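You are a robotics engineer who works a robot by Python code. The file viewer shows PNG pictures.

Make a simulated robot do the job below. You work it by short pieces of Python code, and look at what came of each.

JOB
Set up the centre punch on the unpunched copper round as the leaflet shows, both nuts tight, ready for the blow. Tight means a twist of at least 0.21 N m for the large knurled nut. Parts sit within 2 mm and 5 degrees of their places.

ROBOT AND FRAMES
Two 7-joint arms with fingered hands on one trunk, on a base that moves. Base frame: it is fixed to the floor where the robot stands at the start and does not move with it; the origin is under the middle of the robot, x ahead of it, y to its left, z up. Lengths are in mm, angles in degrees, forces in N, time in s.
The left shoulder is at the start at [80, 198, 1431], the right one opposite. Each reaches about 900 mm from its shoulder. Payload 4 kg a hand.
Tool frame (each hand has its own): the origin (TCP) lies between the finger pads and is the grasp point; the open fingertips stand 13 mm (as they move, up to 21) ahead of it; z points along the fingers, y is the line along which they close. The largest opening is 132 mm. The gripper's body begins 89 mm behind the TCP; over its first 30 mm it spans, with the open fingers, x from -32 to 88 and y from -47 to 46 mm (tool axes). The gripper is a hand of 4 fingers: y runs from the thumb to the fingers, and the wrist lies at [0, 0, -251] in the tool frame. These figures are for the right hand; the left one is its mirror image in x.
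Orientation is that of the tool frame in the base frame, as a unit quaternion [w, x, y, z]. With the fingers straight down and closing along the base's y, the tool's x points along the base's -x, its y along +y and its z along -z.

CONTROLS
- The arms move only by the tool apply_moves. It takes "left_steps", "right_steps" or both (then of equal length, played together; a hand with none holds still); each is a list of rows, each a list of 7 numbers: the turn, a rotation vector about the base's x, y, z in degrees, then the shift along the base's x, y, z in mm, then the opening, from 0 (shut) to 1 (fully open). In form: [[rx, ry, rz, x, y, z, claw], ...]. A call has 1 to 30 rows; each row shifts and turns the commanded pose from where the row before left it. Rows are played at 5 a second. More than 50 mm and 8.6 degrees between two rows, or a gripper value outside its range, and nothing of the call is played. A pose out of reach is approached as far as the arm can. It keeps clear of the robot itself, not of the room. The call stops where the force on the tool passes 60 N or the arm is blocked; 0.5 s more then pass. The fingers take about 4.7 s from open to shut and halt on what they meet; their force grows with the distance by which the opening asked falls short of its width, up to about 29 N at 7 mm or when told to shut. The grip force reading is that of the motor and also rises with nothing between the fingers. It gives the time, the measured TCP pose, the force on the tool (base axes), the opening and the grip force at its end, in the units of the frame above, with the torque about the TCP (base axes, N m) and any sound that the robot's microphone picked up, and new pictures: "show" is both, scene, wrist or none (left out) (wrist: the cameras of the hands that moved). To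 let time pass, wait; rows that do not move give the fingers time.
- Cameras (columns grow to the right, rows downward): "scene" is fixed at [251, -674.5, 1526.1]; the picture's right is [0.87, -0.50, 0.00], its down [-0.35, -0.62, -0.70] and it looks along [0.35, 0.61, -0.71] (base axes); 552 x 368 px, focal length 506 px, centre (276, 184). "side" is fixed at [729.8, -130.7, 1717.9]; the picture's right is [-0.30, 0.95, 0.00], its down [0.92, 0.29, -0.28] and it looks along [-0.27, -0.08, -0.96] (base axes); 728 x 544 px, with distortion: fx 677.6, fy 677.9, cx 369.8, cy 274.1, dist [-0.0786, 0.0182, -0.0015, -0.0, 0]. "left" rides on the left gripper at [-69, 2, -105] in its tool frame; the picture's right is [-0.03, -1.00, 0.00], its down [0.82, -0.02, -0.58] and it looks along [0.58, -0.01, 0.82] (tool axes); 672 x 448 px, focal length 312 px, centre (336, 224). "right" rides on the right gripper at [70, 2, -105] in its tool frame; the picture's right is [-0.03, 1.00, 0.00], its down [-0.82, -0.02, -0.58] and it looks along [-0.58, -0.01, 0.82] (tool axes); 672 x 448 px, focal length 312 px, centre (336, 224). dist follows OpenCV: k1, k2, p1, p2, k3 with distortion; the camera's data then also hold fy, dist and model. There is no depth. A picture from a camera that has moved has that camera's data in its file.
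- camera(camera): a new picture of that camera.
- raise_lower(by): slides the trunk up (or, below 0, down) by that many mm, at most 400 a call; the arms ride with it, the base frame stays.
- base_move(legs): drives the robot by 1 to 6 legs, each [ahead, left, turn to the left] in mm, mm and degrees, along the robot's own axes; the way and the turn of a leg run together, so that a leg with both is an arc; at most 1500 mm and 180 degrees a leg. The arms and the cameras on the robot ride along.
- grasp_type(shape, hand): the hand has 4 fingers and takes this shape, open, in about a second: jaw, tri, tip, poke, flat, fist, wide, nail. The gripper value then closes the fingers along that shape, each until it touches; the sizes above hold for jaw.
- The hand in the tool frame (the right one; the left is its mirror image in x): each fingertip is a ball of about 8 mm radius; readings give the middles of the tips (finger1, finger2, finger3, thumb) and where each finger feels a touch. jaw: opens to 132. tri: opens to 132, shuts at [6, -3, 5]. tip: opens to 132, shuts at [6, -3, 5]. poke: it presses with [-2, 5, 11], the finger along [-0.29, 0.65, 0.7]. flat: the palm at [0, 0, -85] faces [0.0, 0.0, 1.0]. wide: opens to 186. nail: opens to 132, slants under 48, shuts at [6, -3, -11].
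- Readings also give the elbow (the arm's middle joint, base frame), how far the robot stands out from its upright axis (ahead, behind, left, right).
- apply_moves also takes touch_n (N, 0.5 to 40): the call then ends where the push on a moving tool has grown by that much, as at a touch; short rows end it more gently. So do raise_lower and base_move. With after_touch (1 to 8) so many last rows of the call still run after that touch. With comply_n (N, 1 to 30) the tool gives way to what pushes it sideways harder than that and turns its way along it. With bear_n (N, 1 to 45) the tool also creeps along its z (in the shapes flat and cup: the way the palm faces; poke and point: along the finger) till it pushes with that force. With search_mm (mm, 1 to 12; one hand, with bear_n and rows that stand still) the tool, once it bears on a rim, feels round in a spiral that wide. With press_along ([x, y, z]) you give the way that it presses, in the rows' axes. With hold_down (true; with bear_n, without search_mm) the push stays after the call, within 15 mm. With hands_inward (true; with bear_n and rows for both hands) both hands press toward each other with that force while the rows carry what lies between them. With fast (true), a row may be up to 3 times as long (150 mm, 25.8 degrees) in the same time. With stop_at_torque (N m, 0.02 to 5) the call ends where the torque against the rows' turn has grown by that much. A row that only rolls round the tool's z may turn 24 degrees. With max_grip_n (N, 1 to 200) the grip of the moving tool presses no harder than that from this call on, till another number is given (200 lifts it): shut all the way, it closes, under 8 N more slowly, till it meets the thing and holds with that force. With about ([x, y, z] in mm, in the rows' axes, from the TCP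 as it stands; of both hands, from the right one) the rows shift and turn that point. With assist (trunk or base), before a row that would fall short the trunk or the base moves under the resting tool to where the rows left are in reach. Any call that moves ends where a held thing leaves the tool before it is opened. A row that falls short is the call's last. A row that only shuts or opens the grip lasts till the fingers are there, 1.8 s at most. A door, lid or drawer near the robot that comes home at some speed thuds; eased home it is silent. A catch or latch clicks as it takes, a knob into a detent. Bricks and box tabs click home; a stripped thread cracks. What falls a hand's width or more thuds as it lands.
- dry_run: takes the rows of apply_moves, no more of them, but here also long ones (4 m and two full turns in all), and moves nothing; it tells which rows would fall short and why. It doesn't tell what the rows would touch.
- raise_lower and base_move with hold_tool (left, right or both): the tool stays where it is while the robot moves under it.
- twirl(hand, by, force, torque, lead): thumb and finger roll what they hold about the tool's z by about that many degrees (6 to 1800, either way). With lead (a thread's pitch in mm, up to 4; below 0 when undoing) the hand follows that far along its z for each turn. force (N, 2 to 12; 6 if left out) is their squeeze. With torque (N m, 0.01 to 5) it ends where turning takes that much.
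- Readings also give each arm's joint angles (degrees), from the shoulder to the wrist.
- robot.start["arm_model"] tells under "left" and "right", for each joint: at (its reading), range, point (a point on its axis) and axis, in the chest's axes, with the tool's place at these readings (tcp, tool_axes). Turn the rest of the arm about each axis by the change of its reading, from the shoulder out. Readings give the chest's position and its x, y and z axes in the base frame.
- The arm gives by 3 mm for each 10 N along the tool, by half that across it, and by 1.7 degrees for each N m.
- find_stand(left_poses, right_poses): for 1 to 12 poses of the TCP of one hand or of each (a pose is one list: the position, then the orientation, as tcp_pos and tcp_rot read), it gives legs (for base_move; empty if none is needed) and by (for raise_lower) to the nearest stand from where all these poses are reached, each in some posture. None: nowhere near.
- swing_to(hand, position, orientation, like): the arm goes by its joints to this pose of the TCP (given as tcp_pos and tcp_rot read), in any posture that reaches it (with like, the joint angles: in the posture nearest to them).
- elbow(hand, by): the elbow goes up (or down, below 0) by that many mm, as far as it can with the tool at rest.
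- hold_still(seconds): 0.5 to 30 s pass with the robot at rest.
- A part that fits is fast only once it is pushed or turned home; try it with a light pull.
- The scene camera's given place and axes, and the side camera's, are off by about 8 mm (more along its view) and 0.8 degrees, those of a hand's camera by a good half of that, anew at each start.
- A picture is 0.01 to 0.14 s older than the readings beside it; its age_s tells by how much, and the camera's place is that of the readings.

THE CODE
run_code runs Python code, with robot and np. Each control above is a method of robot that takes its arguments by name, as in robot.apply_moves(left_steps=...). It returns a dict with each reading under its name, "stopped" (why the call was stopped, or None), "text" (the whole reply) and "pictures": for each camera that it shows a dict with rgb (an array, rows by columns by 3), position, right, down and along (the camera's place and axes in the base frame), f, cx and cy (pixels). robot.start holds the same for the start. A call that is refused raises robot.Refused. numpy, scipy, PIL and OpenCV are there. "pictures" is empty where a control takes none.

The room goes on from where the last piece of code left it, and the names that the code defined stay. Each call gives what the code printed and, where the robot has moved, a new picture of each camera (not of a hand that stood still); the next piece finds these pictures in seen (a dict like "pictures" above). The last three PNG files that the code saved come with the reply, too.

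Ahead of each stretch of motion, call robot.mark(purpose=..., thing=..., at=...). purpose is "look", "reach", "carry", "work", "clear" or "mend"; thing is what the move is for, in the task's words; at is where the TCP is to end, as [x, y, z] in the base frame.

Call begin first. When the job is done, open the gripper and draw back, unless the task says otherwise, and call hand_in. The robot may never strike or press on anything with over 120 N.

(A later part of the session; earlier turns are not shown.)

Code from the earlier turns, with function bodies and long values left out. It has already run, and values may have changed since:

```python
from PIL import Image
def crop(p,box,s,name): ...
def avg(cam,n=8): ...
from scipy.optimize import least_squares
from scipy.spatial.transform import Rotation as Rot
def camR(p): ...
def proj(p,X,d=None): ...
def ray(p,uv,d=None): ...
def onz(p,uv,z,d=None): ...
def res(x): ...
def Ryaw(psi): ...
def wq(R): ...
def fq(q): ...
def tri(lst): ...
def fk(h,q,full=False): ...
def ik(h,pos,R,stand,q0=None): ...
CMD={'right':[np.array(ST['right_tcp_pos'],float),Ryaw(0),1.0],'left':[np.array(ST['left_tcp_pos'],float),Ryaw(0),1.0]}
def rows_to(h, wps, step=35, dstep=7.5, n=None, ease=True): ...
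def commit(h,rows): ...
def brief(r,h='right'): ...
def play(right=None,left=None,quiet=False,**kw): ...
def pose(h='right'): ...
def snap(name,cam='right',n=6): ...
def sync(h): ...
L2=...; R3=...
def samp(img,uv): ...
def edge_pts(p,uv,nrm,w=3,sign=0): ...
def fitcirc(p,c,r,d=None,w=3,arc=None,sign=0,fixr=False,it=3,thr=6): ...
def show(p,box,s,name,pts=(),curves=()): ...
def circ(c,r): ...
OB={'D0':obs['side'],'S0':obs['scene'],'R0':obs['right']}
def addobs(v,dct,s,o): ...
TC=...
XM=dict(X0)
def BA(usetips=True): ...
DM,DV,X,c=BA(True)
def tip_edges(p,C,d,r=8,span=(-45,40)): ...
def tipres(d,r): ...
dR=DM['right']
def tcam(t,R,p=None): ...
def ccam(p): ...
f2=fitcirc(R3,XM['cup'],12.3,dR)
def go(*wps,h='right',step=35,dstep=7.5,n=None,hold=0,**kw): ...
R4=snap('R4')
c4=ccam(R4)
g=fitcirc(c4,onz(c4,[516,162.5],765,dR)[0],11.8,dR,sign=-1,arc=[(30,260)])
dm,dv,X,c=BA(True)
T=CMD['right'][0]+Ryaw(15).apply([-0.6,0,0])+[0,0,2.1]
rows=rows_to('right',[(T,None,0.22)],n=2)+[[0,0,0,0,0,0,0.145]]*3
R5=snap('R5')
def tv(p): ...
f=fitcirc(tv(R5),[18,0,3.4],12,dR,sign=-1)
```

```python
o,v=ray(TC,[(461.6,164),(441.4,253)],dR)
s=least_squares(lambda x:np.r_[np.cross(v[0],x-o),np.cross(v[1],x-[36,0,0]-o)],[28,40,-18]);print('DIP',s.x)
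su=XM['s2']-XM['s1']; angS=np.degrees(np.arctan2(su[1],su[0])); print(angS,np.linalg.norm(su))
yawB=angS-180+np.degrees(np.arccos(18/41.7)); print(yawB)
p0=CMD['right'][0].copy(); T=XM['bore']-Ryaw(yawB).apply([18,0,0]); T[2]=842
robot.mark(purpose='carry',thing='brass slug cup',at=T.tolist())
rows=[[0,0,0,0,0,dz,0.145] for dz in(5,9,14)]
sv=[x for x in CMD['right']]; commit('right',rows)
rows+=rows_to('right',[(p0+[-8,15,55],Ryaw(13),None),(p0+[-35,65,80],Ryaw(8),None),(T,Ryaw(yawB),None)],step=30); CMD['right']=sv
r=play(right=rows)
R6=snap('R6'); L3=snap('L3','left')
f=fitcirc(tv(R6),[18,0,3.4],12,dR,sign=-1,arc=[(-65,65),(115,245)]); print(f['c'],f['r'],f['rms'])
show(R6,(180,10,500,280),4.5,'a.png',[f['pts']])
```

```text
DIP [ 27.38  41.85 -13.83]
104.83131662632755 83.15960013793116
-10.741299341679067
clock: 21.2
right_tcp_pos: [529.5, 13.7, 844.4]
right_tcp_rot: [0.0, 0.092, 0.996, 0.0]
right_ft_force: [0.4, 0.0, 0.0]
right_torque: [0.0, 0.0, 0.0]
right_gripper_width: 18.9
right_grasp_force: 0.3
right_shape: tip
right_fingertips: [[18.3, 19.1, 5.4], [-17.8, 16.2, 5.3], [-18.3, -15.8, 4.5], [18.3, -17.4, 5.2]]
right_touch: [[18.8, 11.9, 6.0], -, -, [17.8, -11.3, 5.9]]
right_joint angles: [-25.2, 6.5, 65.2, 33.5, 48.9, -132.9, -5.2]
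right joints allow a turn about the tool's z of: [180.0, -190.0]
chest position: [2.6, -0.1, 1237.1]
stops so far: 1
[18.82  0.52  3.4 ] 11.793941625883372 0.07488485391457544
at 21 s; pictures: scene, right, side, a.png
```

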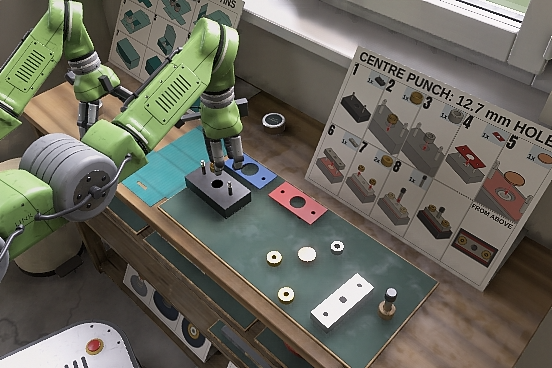

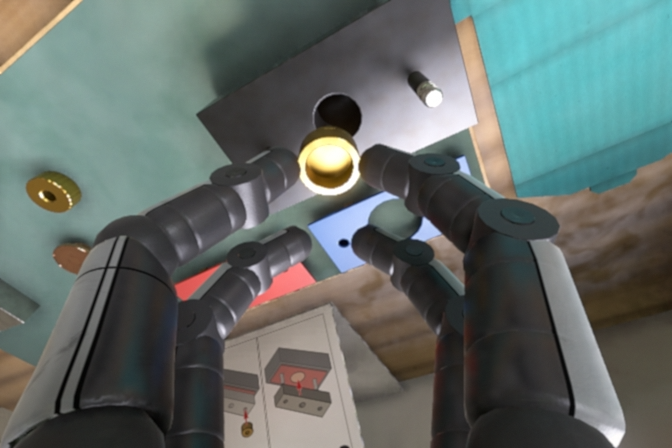

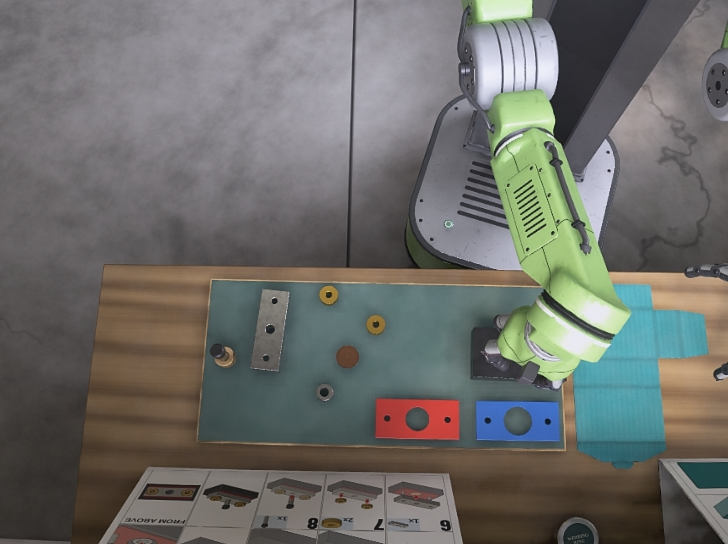

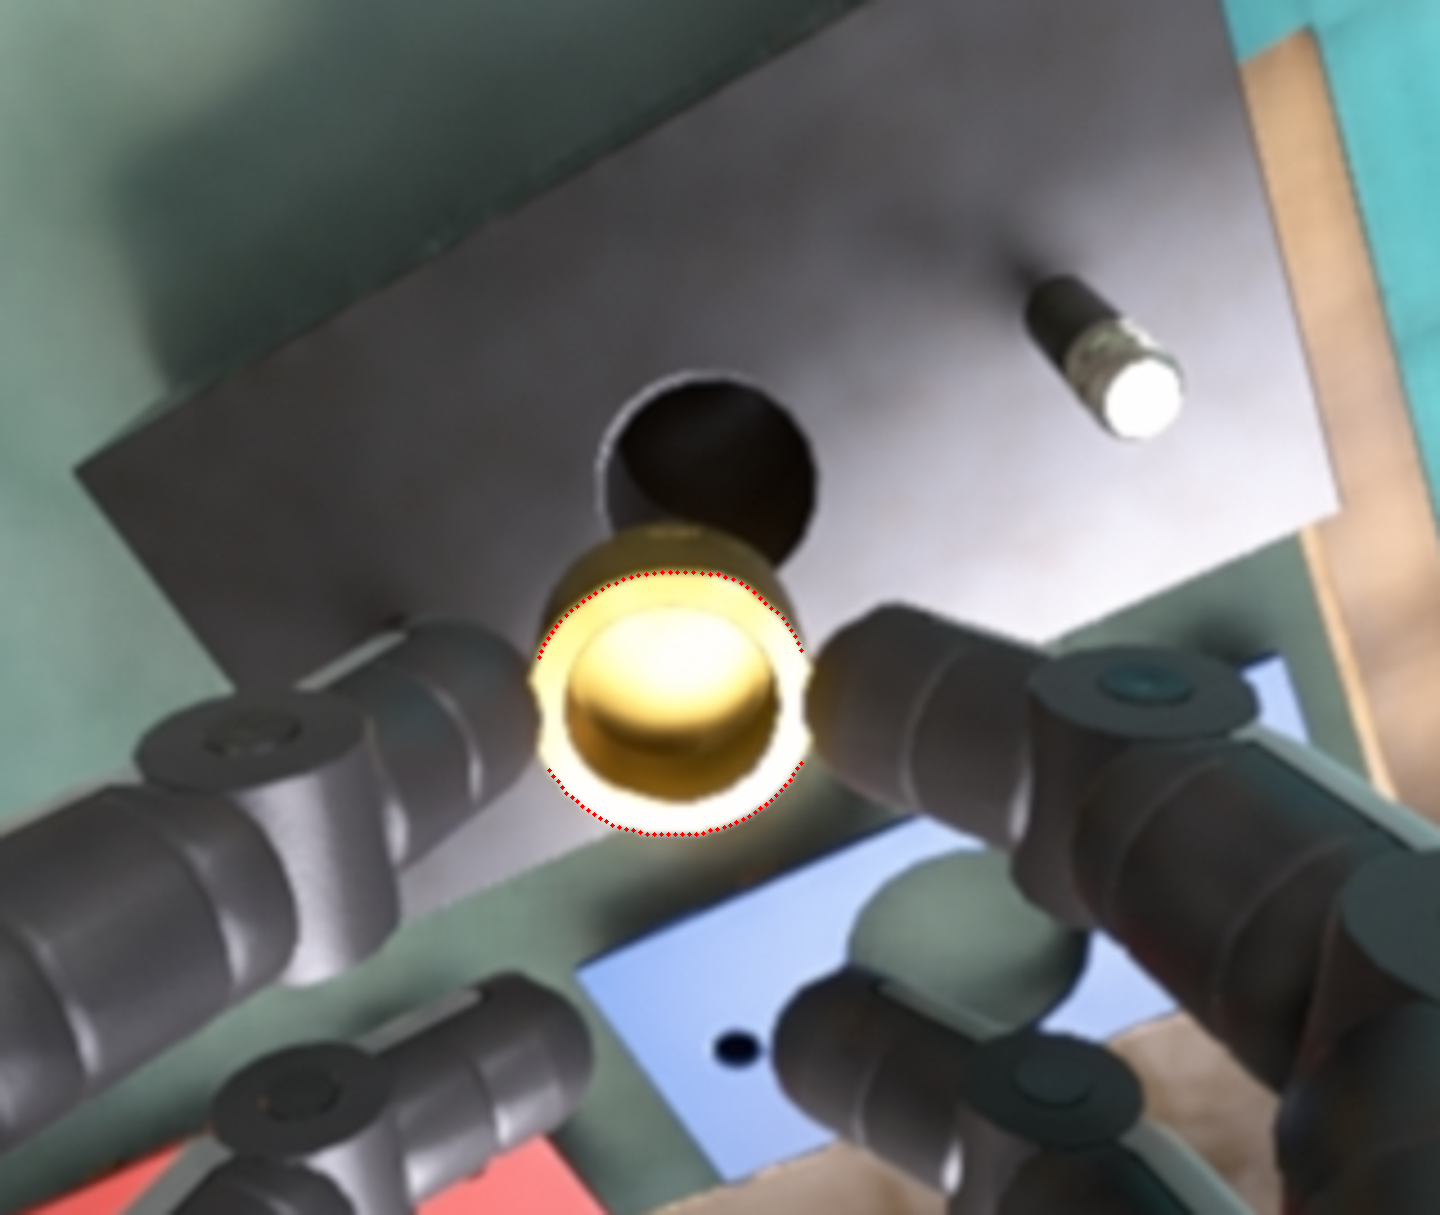

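```python
t6=tv(R6)
for z in (3.4,4.5,5.5):
    c=onz(t6,f['uv'],z,dR)[0]
    fo=fitcirc(t6,c,12,dR,sign=-1,arc=[(-75,75),(110,250)]); fi=fitcirc(t6,c,9,dR,sign=1,arc=[(60,300)]); print(z,fo['c'],fo['r'],fi['c'],fi['r'])
# bottom edge
fb=fitcirc(t6,fo['c']+[0,0,11.3],12,dR,arc=[(-45,45)],fixr=True,w=3); print('bottom',fb['c'],fb['rms'])
def cylres(p,d,c,n,groups):
    out=[]
    for q,r,h in groups:
        o,v=ray(p,q,d); cc=c+h*n; W=o+v*(((cc-o)@n)/(v@n))[:,None]; out.append(np.linalg.norm(W-cc,axis=1)-r)
    return np.concatenate(out)
def nv(a,b): n=np.array([np.tan(np.radians(a)),np.tan(np.radians(b)),1]); return n/np.linalg.norm(n)
s=least_squares(lambda x:np.r_[cylres(t6,dR,x[:3],nv(x[3],x[4]),[(fo['pts'],12+x[5],0),(fi['pts'],9-x[5],0),(fb['pts'],12,11.3)])],[18,0,5,0,0,0],loss='soft_l1',f_scale=.1); print(s.x,np.median(abs(s.fun)))
cupb=s.x[:3]+12*nv(*s.x[3:5]);print(cupb)
fB=fitcirc(R6,onz(R6,np.array([710,482])/4.5+[180,10],782.5,dR)[0],12.6,dR,sign=1,arc=[(45,285)]);print(fB['c'],fB['r'],fB['rms'])
fS=fitcirc(R6,onz(R6,np.array([1143,398])/4.5+[180,10],817.5,dR)[0],3.4,dR,sign=-1);print(fS['c'],fS['r'],fS['rms'])
addobs('R6',dict(k1=(73,470),k3=(1340,512),u1=(737,1049)),4.5,[180,10]); OB['R6'].update(bore=fB['uv'],s2=fS['uv'],nutB=np.array([48,195.]))
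dm,dv,X,c=BA(True); print(c,dm['right'],dv['R6'],[X[k] for k in('bore','s1','s2','k1','k3')])
print(R6['position'],ccam(R6)['position'],CMD['right'][0])
show(R6,(280,80,380,205),10,'a.png',[fo['pts'],fi['pts'],fb['pts'],fB['pts']])
```

```text
3.4 [18.82  0.52  3.4 ] 11.792586217230472 [19.17  0.45  3.4 ] 8.91940839866066
4.5 [18.3   0.47  4.5 ] 11.914557022027521 [18.65  0.41  4.5 ] 9.011743217630254
5.5 [17.83  0.43  5.5 ] 12.025486982251326 [18.19  0.37  5.5 ] 9.095685341660994
bottom [18.    0.28 16.8 ] 0.04373129467354886
[18.02  0.46  5.18  0.72 -1.67  0.04] 0.07770791821178769
[18.17  0.11 17.18]
[511.57  20.81 782.5 ] 12.363131762880377 0.036458876541948015
[501.27  62.11 817.5 ] 3.2724688711046666 0.06903664051716829
75.84556453235882 [ 2.64 -0.97  2.56  0.4   0.03  0.1 ] [-0.41 -0.09  0.96  0.   -0.02  0.11] [array([511.76,  20.31, 783.54]), array([523.06, -20.35, 818.15]), array([501.31,  60.84, 818.58]), array([494.57, -51.05, 782.53]), array([529.07,  91.31, 783.42])]
[461.   28.3 950.1] [460.78  30.69 947.  ] [529.06  16.11 842.  ]
at 21 s; pictures: a.png
```

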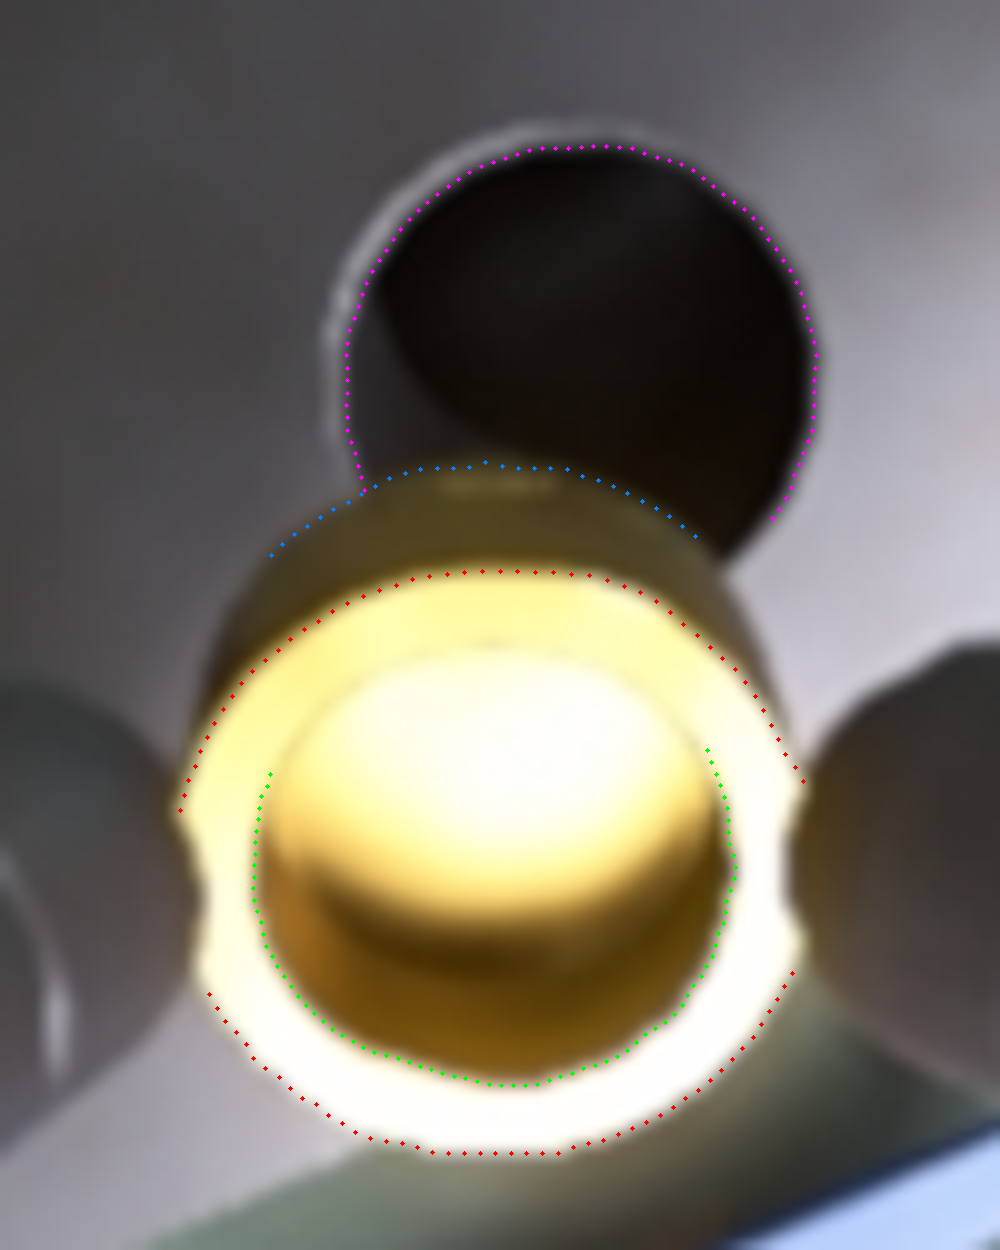

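```python
XM.update(X); DM.update(dm); DM['right']=np.array([2.95,-0.75,2.35,0.25,0.13,0.14]); dR=DM['right']
print(np.median(abs(tipres(dR,7.8))))
def Rtool(p):
    # tool orientation: mean of the camera's and the TCP's readings
    a=Rot.from_matrix(camR(p).T@camR(TC)); b=fq(p['st']['right_tcp_rot'])
    return Rot.from_rotvec(0.5*(b*a.inv()).as_rotvec())*a
def ptool(p):
    return 0.5*(np.array(p['st']['right_tcp_pos'])+p['position']-Rtool(p).apply(TC['position']))
def rel(p): return tcam([0,0,0],Rtool(p),p)   # base axes, origin at the TCP
def line_pts(p,a,b,d,t0=0.05,t1=0.95,w=3,sign=0,thr=8,n=40):
    t=np.linspace(t0,t1,n)[:,None]; uv=proj(p,np.array(a)*(1-t)+np.array(b)*t,d)
    e=uv[-1]-uv[0]; nn=np.array([e[1],-e[0]])/np.linalg.norm(e)
    q,m=edge_pts(p,uv,np.tile(nn,(n,1)),w,sign); return q[(m>thr)&(q.min(1)>3)&(q[:,0]<668)]
def B2W(b,P): return Rot.from_euler('z',b[3],degrees=True).apply(np.array(P,float))+b[:3]
def lres(p,d,q,a,b):
    u=proj(p,[a,b],d); e=u[1]-u[0]; nn=np.array([e[1],-e[0]])/np.linalg.norm(e); return (q-u[0])@nn
def cres(p,d,q,c,r):
    W=onz(p,q,c[2],d); return (np.linalg.norm(W-c,axis=1)-r)*p['f']/np.linalg.norm(c-p['position'])
q6=rel(R6); b0=np.r_[XM['bore']-ptool(R6),105.0]
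# block frame: x from s1 to s2, y toward the robot
def K(L,W): return dict(k1=[-L,W,0],k2=[L,W,0],k3=[L,-W,0],k4=[-L,-W,0])
kk=K(64.5,34.5)
E=[('k1','k2',0.03,0.7),('k2','k3',0.2,0.97),('k3','k4',0.03,0.3),('k4','k1',0.45,0.97)]
Q=[line_pts(q6,B2W(b0,kk[a]),B2W(b0,kk[b]),dR,t0,t1,w=4) for a,b,t0,t1 in E]
def ff(x):
    kk=K(x[4],x[5]); return np.concatenate([lres(q6,dR,q,B2W(x,kk[e[0]]),B2W(x,kk[e[1]])) for q,e in zip(Q,E)]+[cres(q6,dR,fB['pts'],B2W(x,[0,0,-0.5]),x[6])*0.5,[(x[2]-b0[2])*5]])
s=least_squares(ff,np.r_[b0,64.5,34.5,12.3],loss='soft_l1',f_scale=.3); print(b0,s.x,np.median(abs(s.fun)))
print('bore only',onz(q6,fB['uv'],b0[2]-.5,dR),'stud',Rot.from_euler('z',-s.x[3],degrees=True).apply(onz(q6,fS['uv'],b0[2]+35,dR)-s.x[:3]))
show(R6,(180,0,500,230),4.5,'a.png',Q)
```

```text
0.1651394399877777
[-17.64   6.54 -61.21 105.  ] [-18.09   7.07 -61.21 104.24  64.84  34.75  12.19] 0.14821797412970447
bore only [[-17.83   7.12 -61.71]] stud [[42.16 -0.07 35.  ]]
at 21 s; pictures: a.png
```

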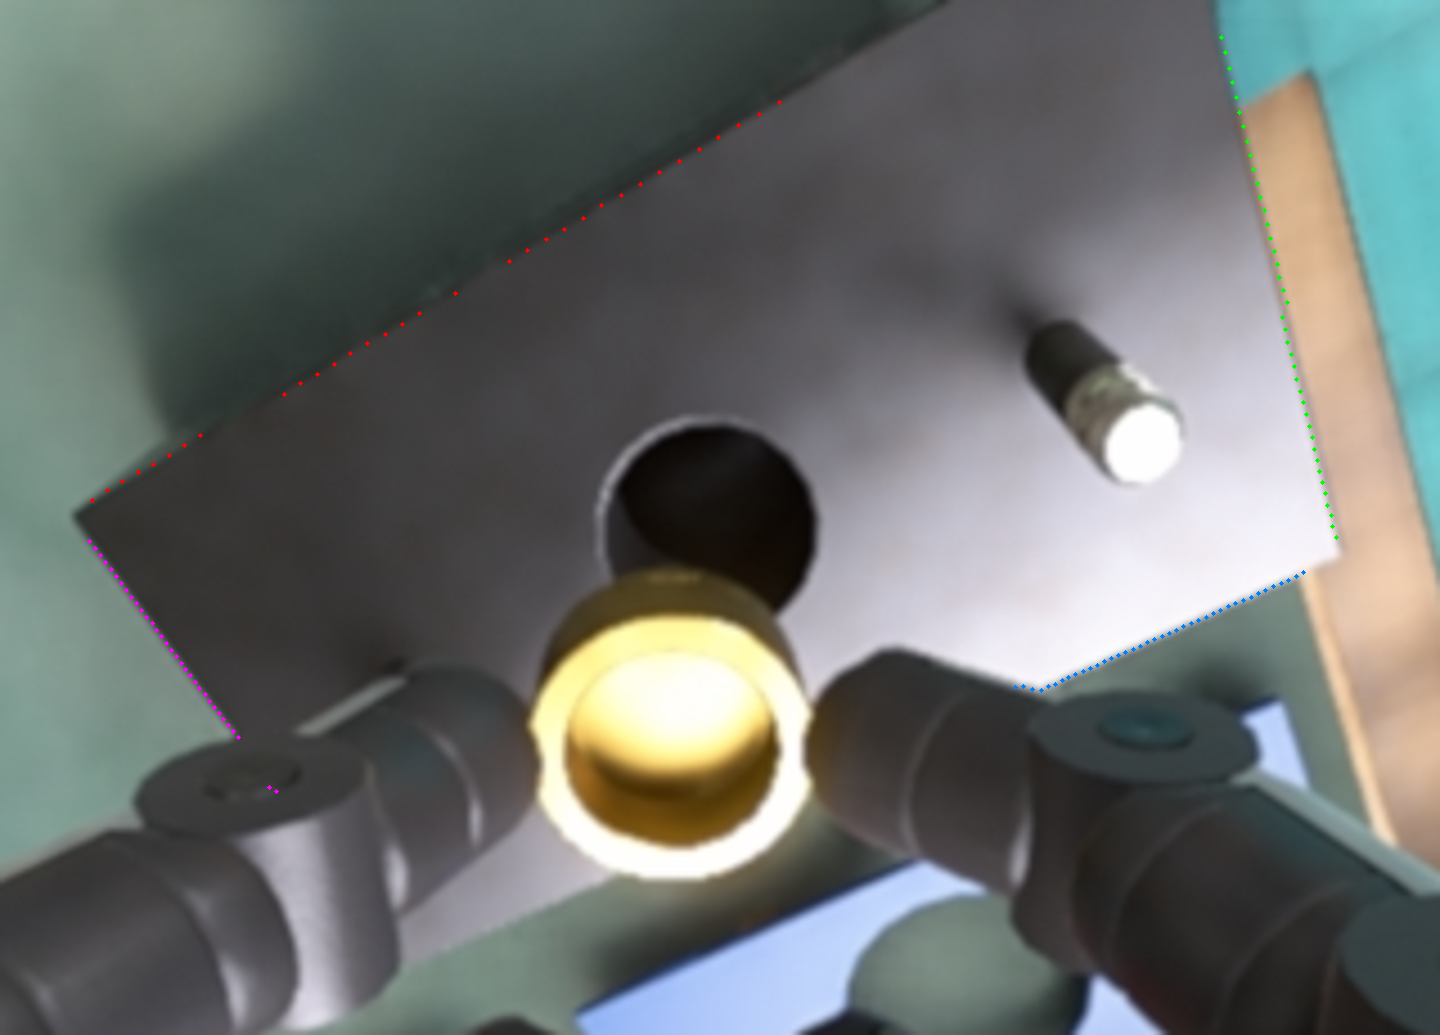

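```python
dlt=np.array([-18.0,7.1,-61.4])-Rtool(R6).apply(cupb); print(dlt)
p0=CMD['right'][0].copy(); T=p0+dlt+[0,0,6]; yawB=-11.2
T+=CMD['right'][1].apply([18,0,0])-Ryaw(yawB).apply([18,0,0])
robot.mark(purpose='carry',thing='brass slug cup',at=(T-[0,0,10]).tolist())
r=go(([T[0],T[1],p0[2]-13],Ryaw(yawB),None),(T,None,None),step=9)
R7=snap('R7')
def cupfit(p,c0=(18,0.4,5.2)):
    t=tv(p); fo=fitcirc(t,c0,12,dR,sign=-1,arc=[(-75,75),(110,250)],w=4); fi=fitcirc(t,fo['c'],9,dR,sign=1,arc=[(60,300)]); fb=fitcirc(t,fo['c']+[0,0,11.3],12,dR,arc=[(-45,45)],fixr=True,w=2.5)
    s=least_squares(lambda x:np.r_[cylres(t,dR,x[:3],nv(x[3],x[4]),[(fo['pts'],12+x[5],0),(fi['pts'],9-x[5],0),(fb['pts'],12,11.3)])],[18,0,5,0,0,0],loss='soft_l1',f_scale=.1); print('cup',s.x,np.median(abs(s.fun)))
    return s.x[:3]+12*nv(*s.x[3:5])
cupb=cupfit(R7); cw=Rtool(R7).apply(cupb); print(cupb,cw)
q7=rel(R7); b0=np.r_[cw-[0,0,6],104.3]; kk=K(65,35)
show(R7,(140,0,540,260),3.8,'a.png',[],[proj(q7,B2W(b0,list(kk.values())),dR),proj(q7,circ(b0[:3],13.1),dR)])
```

```text
[ -0.16   3.65 -44.22]
clock: 22.9
right_tcp_pos: [529.4, 20.1, 805.0]
right_tcp_rot: [0.0, 0.096, 0.995, -0.001]
right_ft_force: [-0.1, 0.0, -0.2]
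right_torque: [-0.03, 0.05, -0.01]
right_gripper_width: 18.4
right_grasp_force: 0.7
right_shape: tip
right_fingertips: [[18.3, 19.1, 5.4], [-17.8, 16.2, 5.3], [-18.3, -15.8, 4.5], [17.8, -18.9, 6.4]]
right_touch: [[18.8, 12.0, 6.1], -, -, [18.0, -11.4, 5.7]]
right_joint angles: [-26.0, 7.4, 58.8, 34.7, 44.2, -125.6, -8.7]
right joints allow a turn about the tool's z of: [190.0, -170.0]
chest position: [2.5, -0.1, 1237.1]
stops so far: 1
cup [17.89 -0.    5.67  0.21 -1.43  0.02] 0.06293958318736514
[17.93 -0.3  17.67] [-17.65   3.13 -17.67]
at 23 s; pictures: scene, right, side, a.png
```

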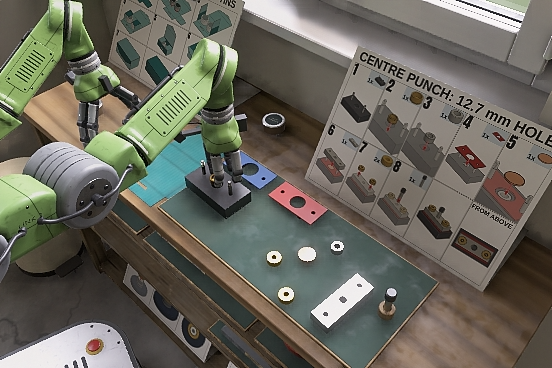

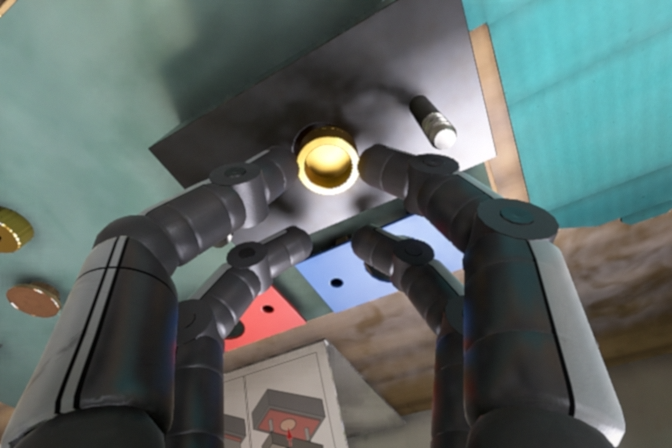

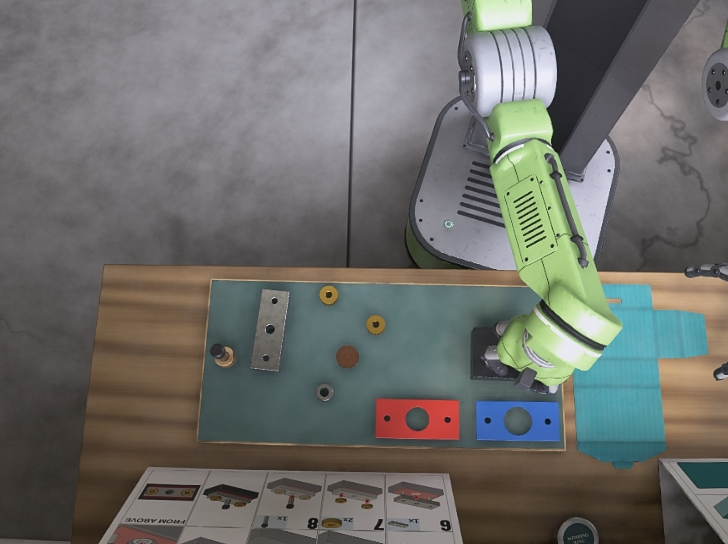

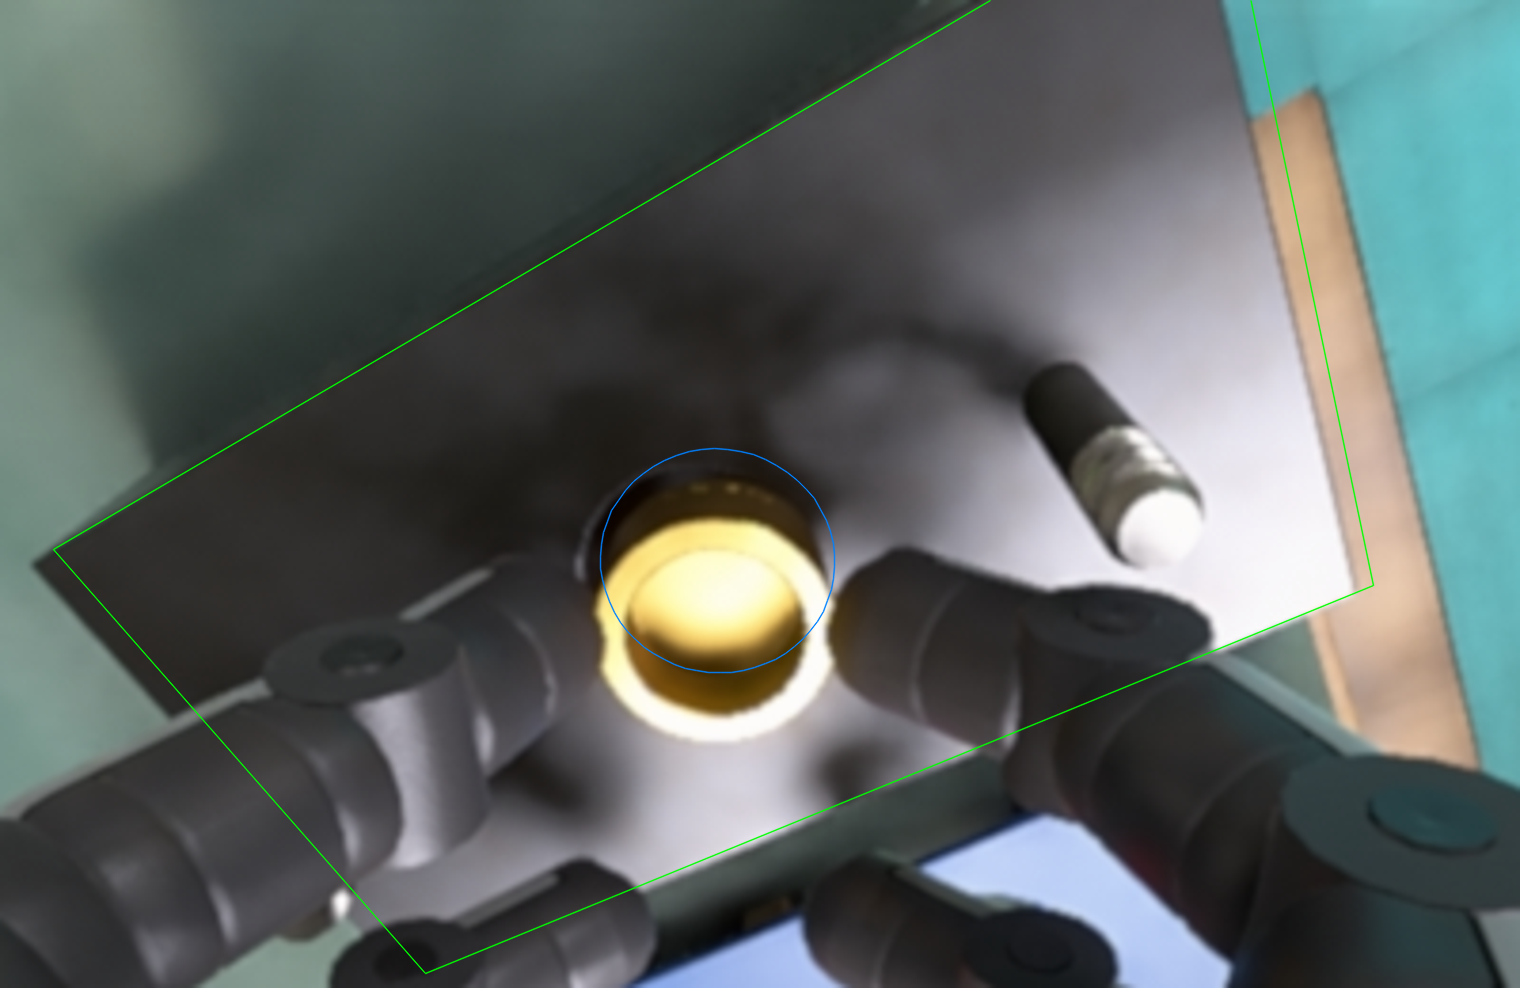

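```python
def blockfit(p,b0,E,stud=True,w=7,name=None,sz=35.0):
    q=rel(p); b=np.array(b0,float); kk={k:np.array(v)+[0,0,-0.4] for k,v in K(65,35).items()}
    for it in range(3):
        Q=[line_pts(q,B2W(b,kk[a]),B2W(b,kk[c]),dR,t0,t1,w=w if it==0 else 2.5) for a,c,t0,t1 in E]
        def ff(x): return np.concatenate([lres(q,dR,u,B2W(x,kk[e[0]]),B2W(x,kk[e[1]])) for u,e in zip(Q,E) if len(u)]+[(x-b0)*0.02])
        s=least_squares(ff,b,loss='soft_l1',f_scale=.3); b=s.x
    print('block',b,np.median(abs(s.fun)),[len(u) for u in Q],'abs',b[:3]+ptool(p),'cmd',b[:3]+CMD['right'][0])
    if name: show(p,(100,0,580,300),3.2,name,[u for u in Q if len(u)],[proj(q,circ(b[:3],13.1),dR)]+[proj(q,circ(B2W(b,[sx,0,sz]),3.3),dR) for sx in(-42,42)])
    return b
E7=[('k1','k2',0.02,0.6),('k2','k3',0.25,0.97),('k3','k4',0.02,0.12),('k3','k4',0.52,0.72),('k4','k1',0.62,0.97)]
b=blockfit(R7,b0+[0,-2,0,0],E7,name='a.png'); print(b[:3]-cw)
fS=fitcirc(q7,B2W(b,[42,0,35]),3.3,dR,sign=-1); print(Rot.from_euler('z',-b[3],degrees=True).apply(fS['c']-b[:3]),fS['r'])
```

```text
block [-17.09   0.61 -21.99 104.45] 0.26612176854260294 [24, 40, 40, 40, 36] abs [512.01  20.6  782.77] cmd [511.78  20.22 781.78]
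[ 0.56 -2.52 -4.32]
[42.39 -0.12 35.  ] 3.091554412572535
at 23 s; pictures: a.png
```

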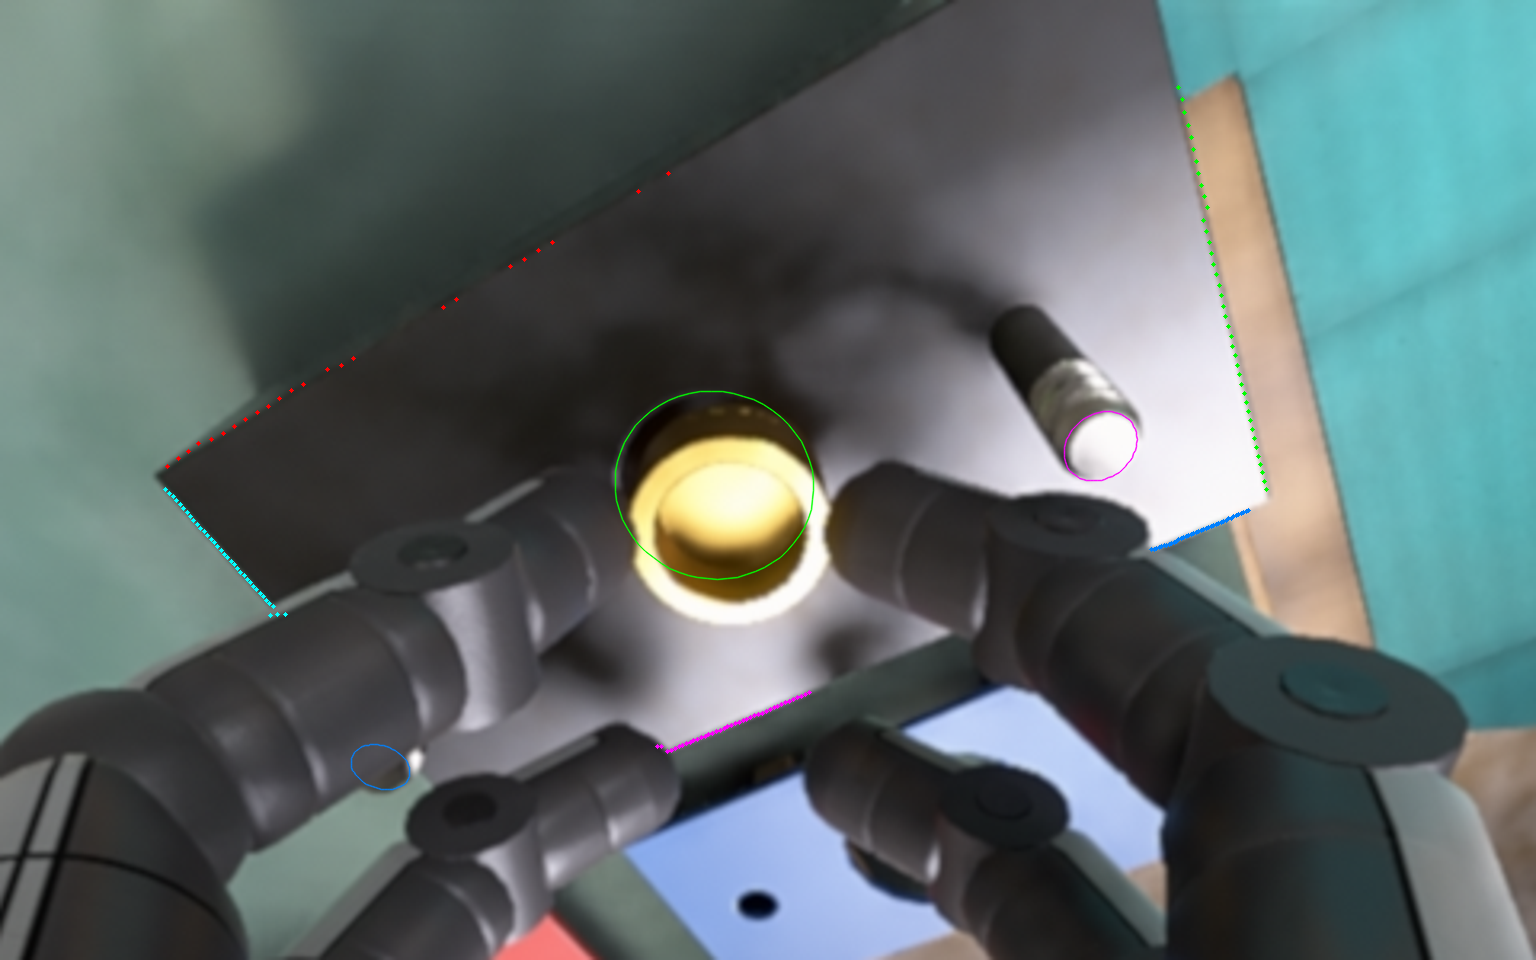

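```python
p0=CMD['right'][0].copy()
r=go((p0+[0.5,-2.4,-1.5],None,None),(p0+[0.5,-2.4,-3.3],None,None),n=3,hold=1)
R8=snap('R8'); cupb=cupfit(R8,(18,0,5.6)); cw=Rtool(R8).apply(cupb)
b=blockfit(R8,np.r_[cw-[0,0,1],104.4],E7,name='a.png'); print(b[:3]-cw)
```

```text
clock: 23.7
right_tcp_pos: [529.9, 16.0, 801.7]
right_tcp_rot: [0.0, 0.096, 0.995, -0.001]
right_ft_force: [-0.5, 1.1, -0.5]
right_torque: [-0.02, -0.04, -0.03]
right_gripper_width: 18.4
right_grasp_force: 0.5
right_shape: tip
right_fingertips: [[18.3, 19.1, 5.4], [-17.8, 16.2, 5.3], [-18.3, -15.8, 4.5], [17.8, -18.9, 6.4]]
right_touch: [[19.1, 11.6, 6.3], -, -, [18.8, -12.2, 4.9]]
right_joint angles: [-25.5, 7.3, 58.3, 34.9, 43.9, -125.1, -9.4]
right joints allow a turn about the tool's z of: [190.0, -170.0]
chest position: [2.6, -0.1, 1237.1]
stops so far: 1
cup [18.02  0.03  5.3   0.89 -1.35  0.06] 0.06524261947485677
block [-18.17   4.18 -18.52 104.44] 0.25767100942104526 [29, 40, 40, 40, 35] abs [512.18  19.97 782.87] cmd [511.2   21.4  781.96]
[-0.24  0.96 -1.23]
at 24 s; pictures: scene, right, side, a.png
```

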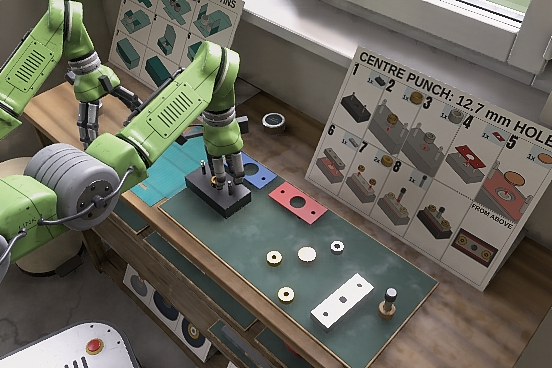

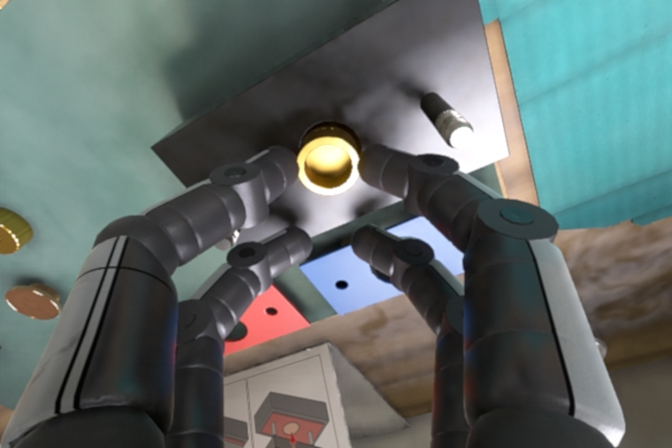

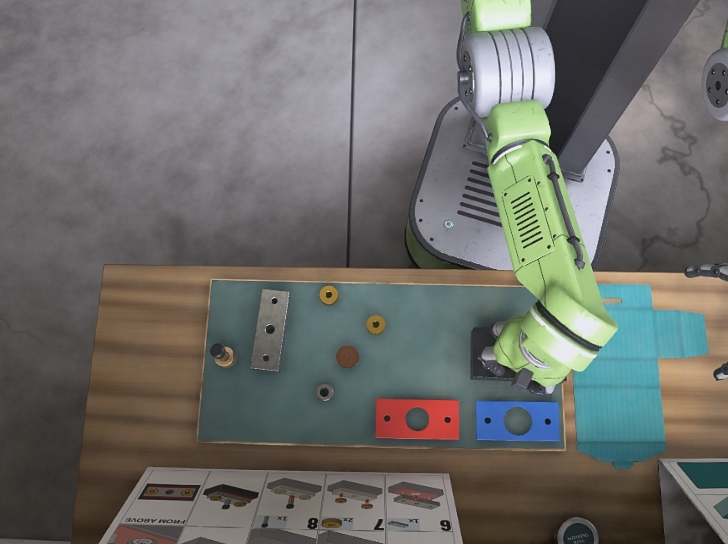

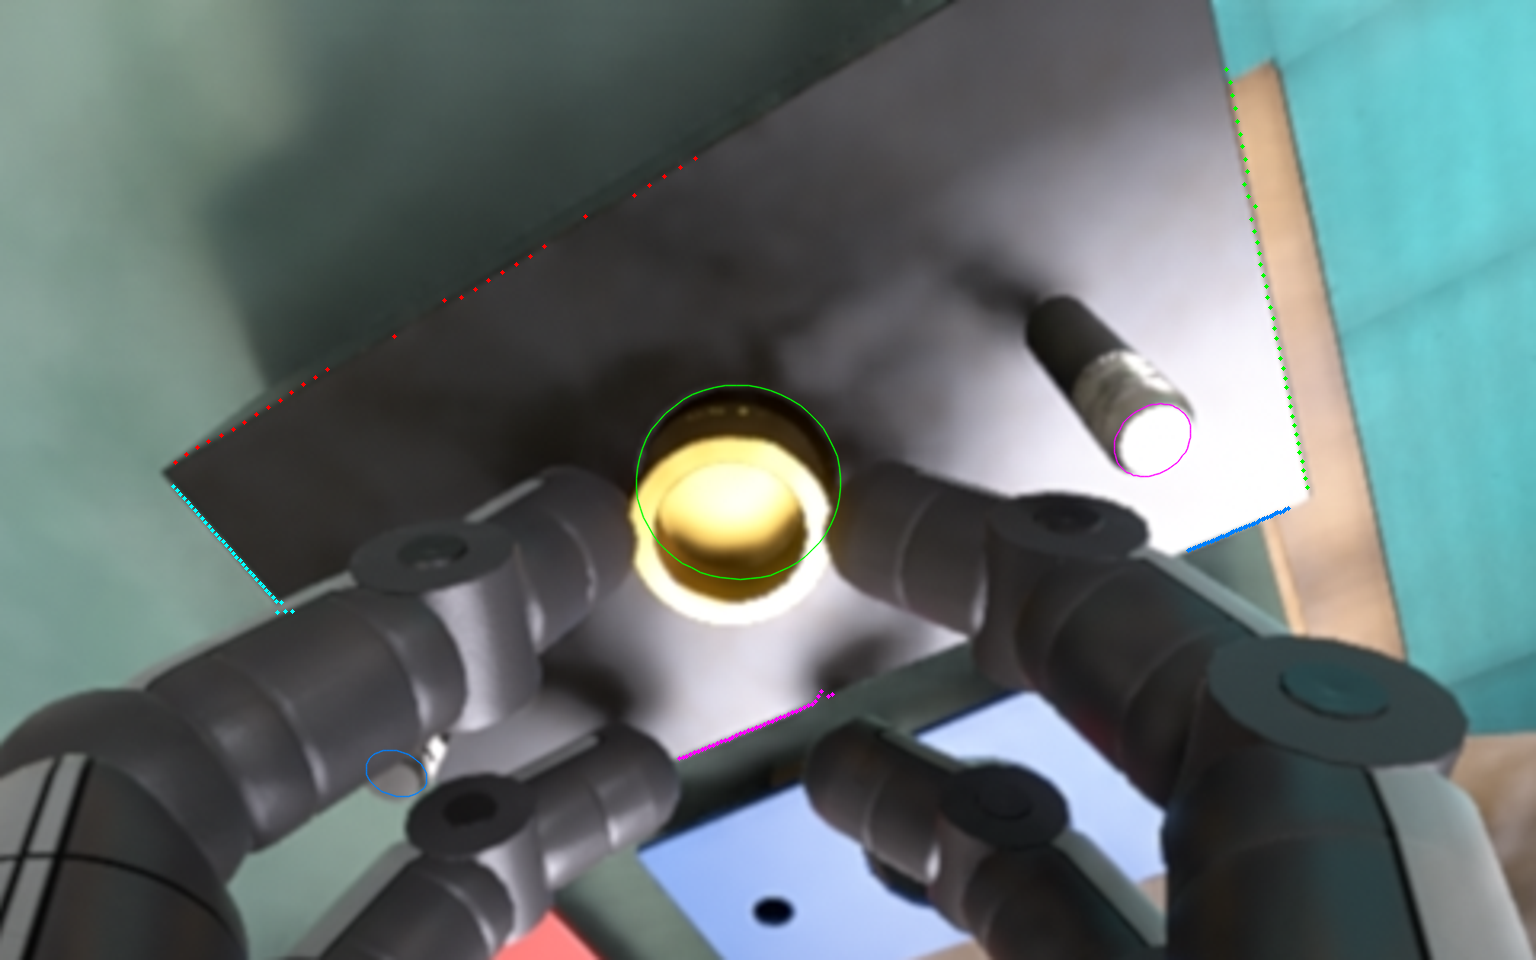

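```python
R8b=snap('R8b'); b=blockfit(R8b,b,E7); e=b[:3]-cw; print(e)
p0=CMD['right'][0].copy(); c=0.6*np.r_[e[:2],0]
r=go((p0+c+[0,0,-0.8],None,None),(p0+c+[0,0,-4.7],None,None),n=4,hold=1)
R9=snap('R9'); cupb=cupfit(R9,(18,0,5.4)); cw=Rtool(R9).apply(cupb)
b=blockfit(R9,np.r_[cw+[0,0,3.3],104.4],E7,name='a.png'); print(b[:3]-cw)
```

```text
block [-18.16   4.18 -18.53 104.46] 0.25086673420730693 [28, 40, 40, 39, 35] abs [512.2   19.97 782.85] cmd [511.21  21.39 781.95]
[-0.22  0.96 -1.25]
clock: 24.8
right_tcp_pos: [527.1, 17.5, 798.6]
right_tcp_rot: [0.0, 0.096, 0.995, 0.0]
right_ft_force: [0.0, 0.5, 2.0]
right_torque: [0.07, 0.03, 0.03]
right_gripper_width: 18.4
right_grasp_force: 0.1
right_shape: tip
right_fingertips: [[18.3, 19.1, 5.4], [-17.8, 16.2, 5.3], [-18.3, -15.8, 4.5], [17.8, -18.9, 6.4]]
right_touch: [[18.7, 15.2, 11.5], -, -, [17.9, -11.8, 6.1]]
right_joint angles: [-25.7, 7.1, 58.0, 35.0, 43.6, -124.6, -9.6]
right joints allow a turn about the tool's z of: [190.0, -170.0]
chest position: [2.3, -0.1, 1237.1]
stops so far: 1
cup [18.68  0.08  4.09 -5.9  -2.21 -0.01] 0.06611999192133133
block [-17.     3.31 -15.14 104.32] 0.20515283354333952 [24, 40, 40, 40, 32] abs [511.27  20.93 783.3 ] cmd [512.23  21.1  780.64]
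[0.2  0.32 0.88]
at 25 s; pictures: scene, side, a.png
```

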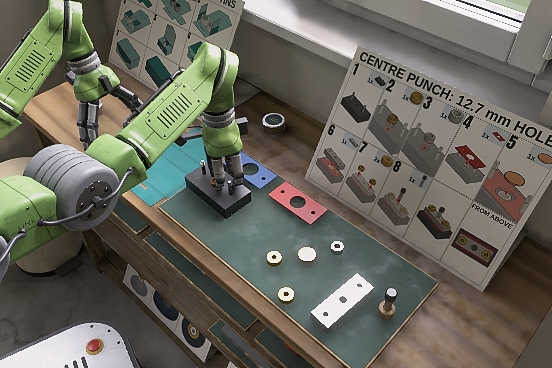

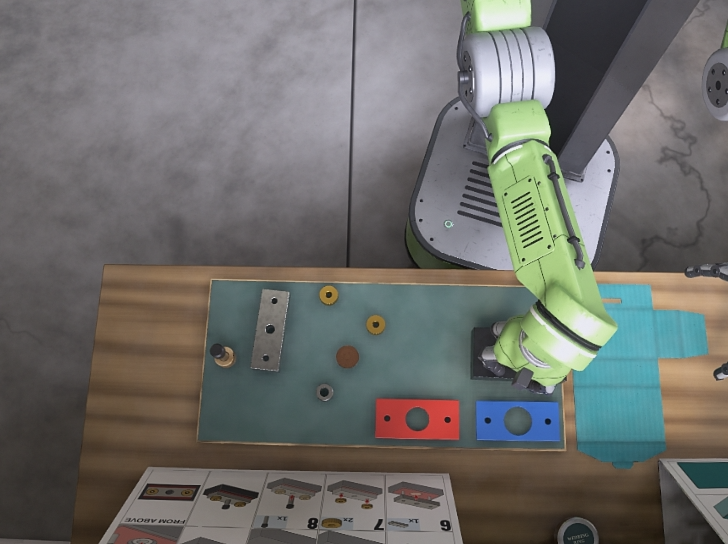

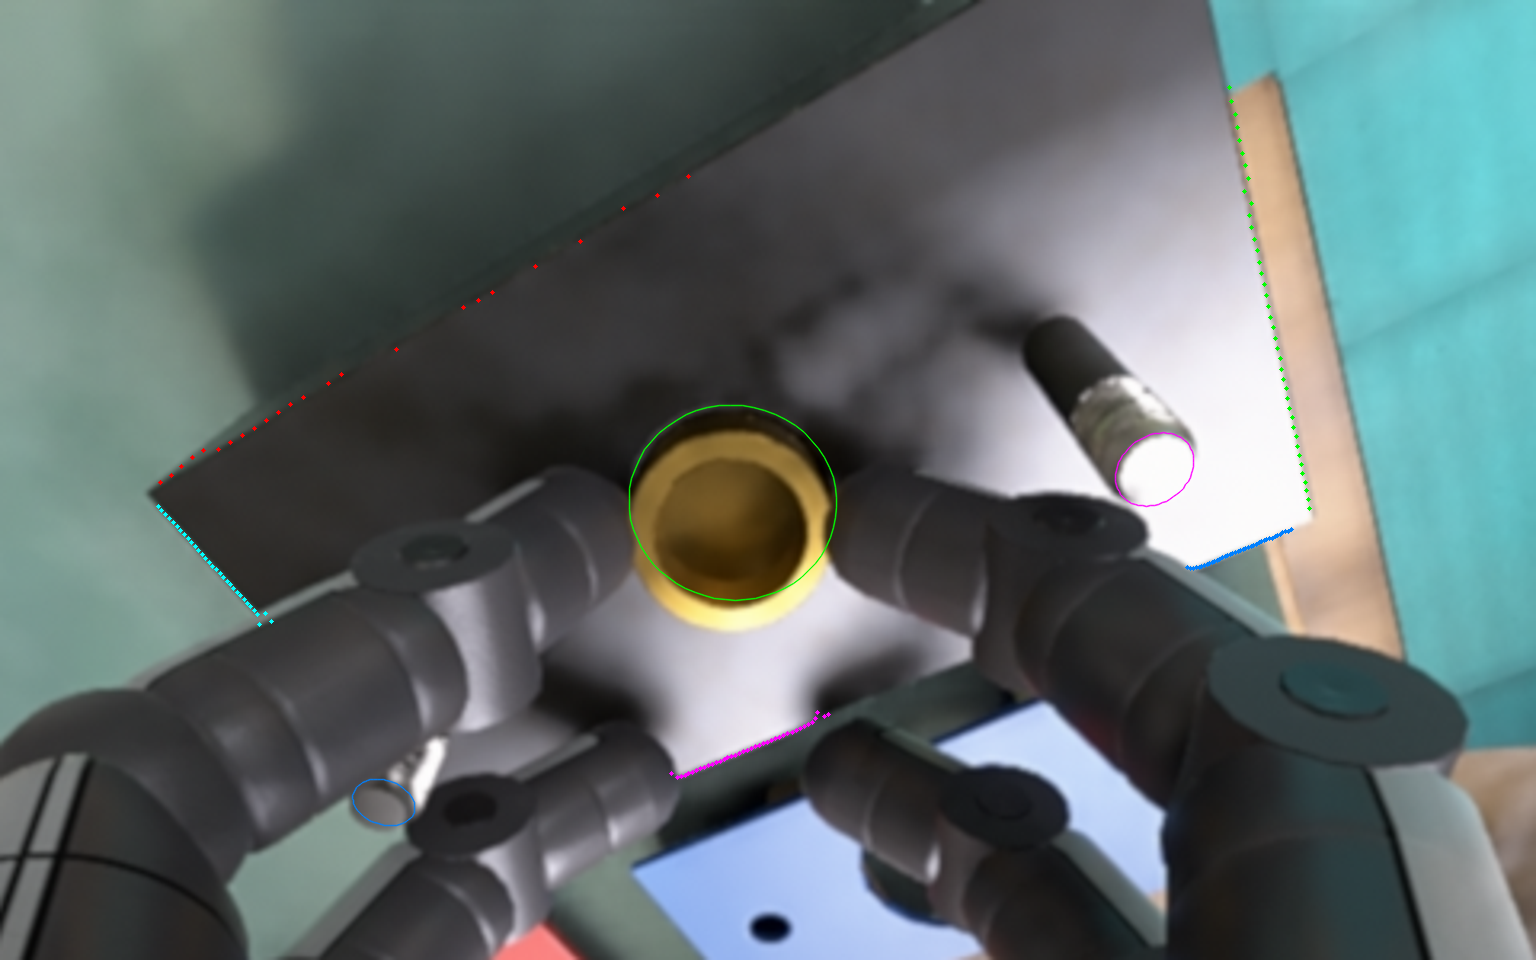

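```python
L4=snap('L4','left')
def gam(p,g=0.5): q=dict(p); q['rgb']=(255*(np.clip(p['f64'],0,255)/255)**g).astype(np.uint8); return q
def multi(items,name):
    ims=[]
    for p,box,s in items:
        im=Image.fromarray(p['rgb']).crop(box); ims.append(im.resize((int(im.width*s),int(im.height*s)),Image.BICUBIC))
    W=sum(i.width for i in ims); o=Image.new('RGB',(W,max(i.height for i in ims))); x=0
    for i in ims: o.paste(i,(x,0)); x+=i.width
    o.save(name)
multi([(gam(R8),(280,110,380,205),8),(gam(R9),(280,110,380,205),8)],'a.png')
multi([(gam(L2,.7),(295,340,365,400),11),(gam(L4,.7),(295,340,365,400),11)],'b.png')
```

```text
at 25 s; pictures: a.png, b.png
```

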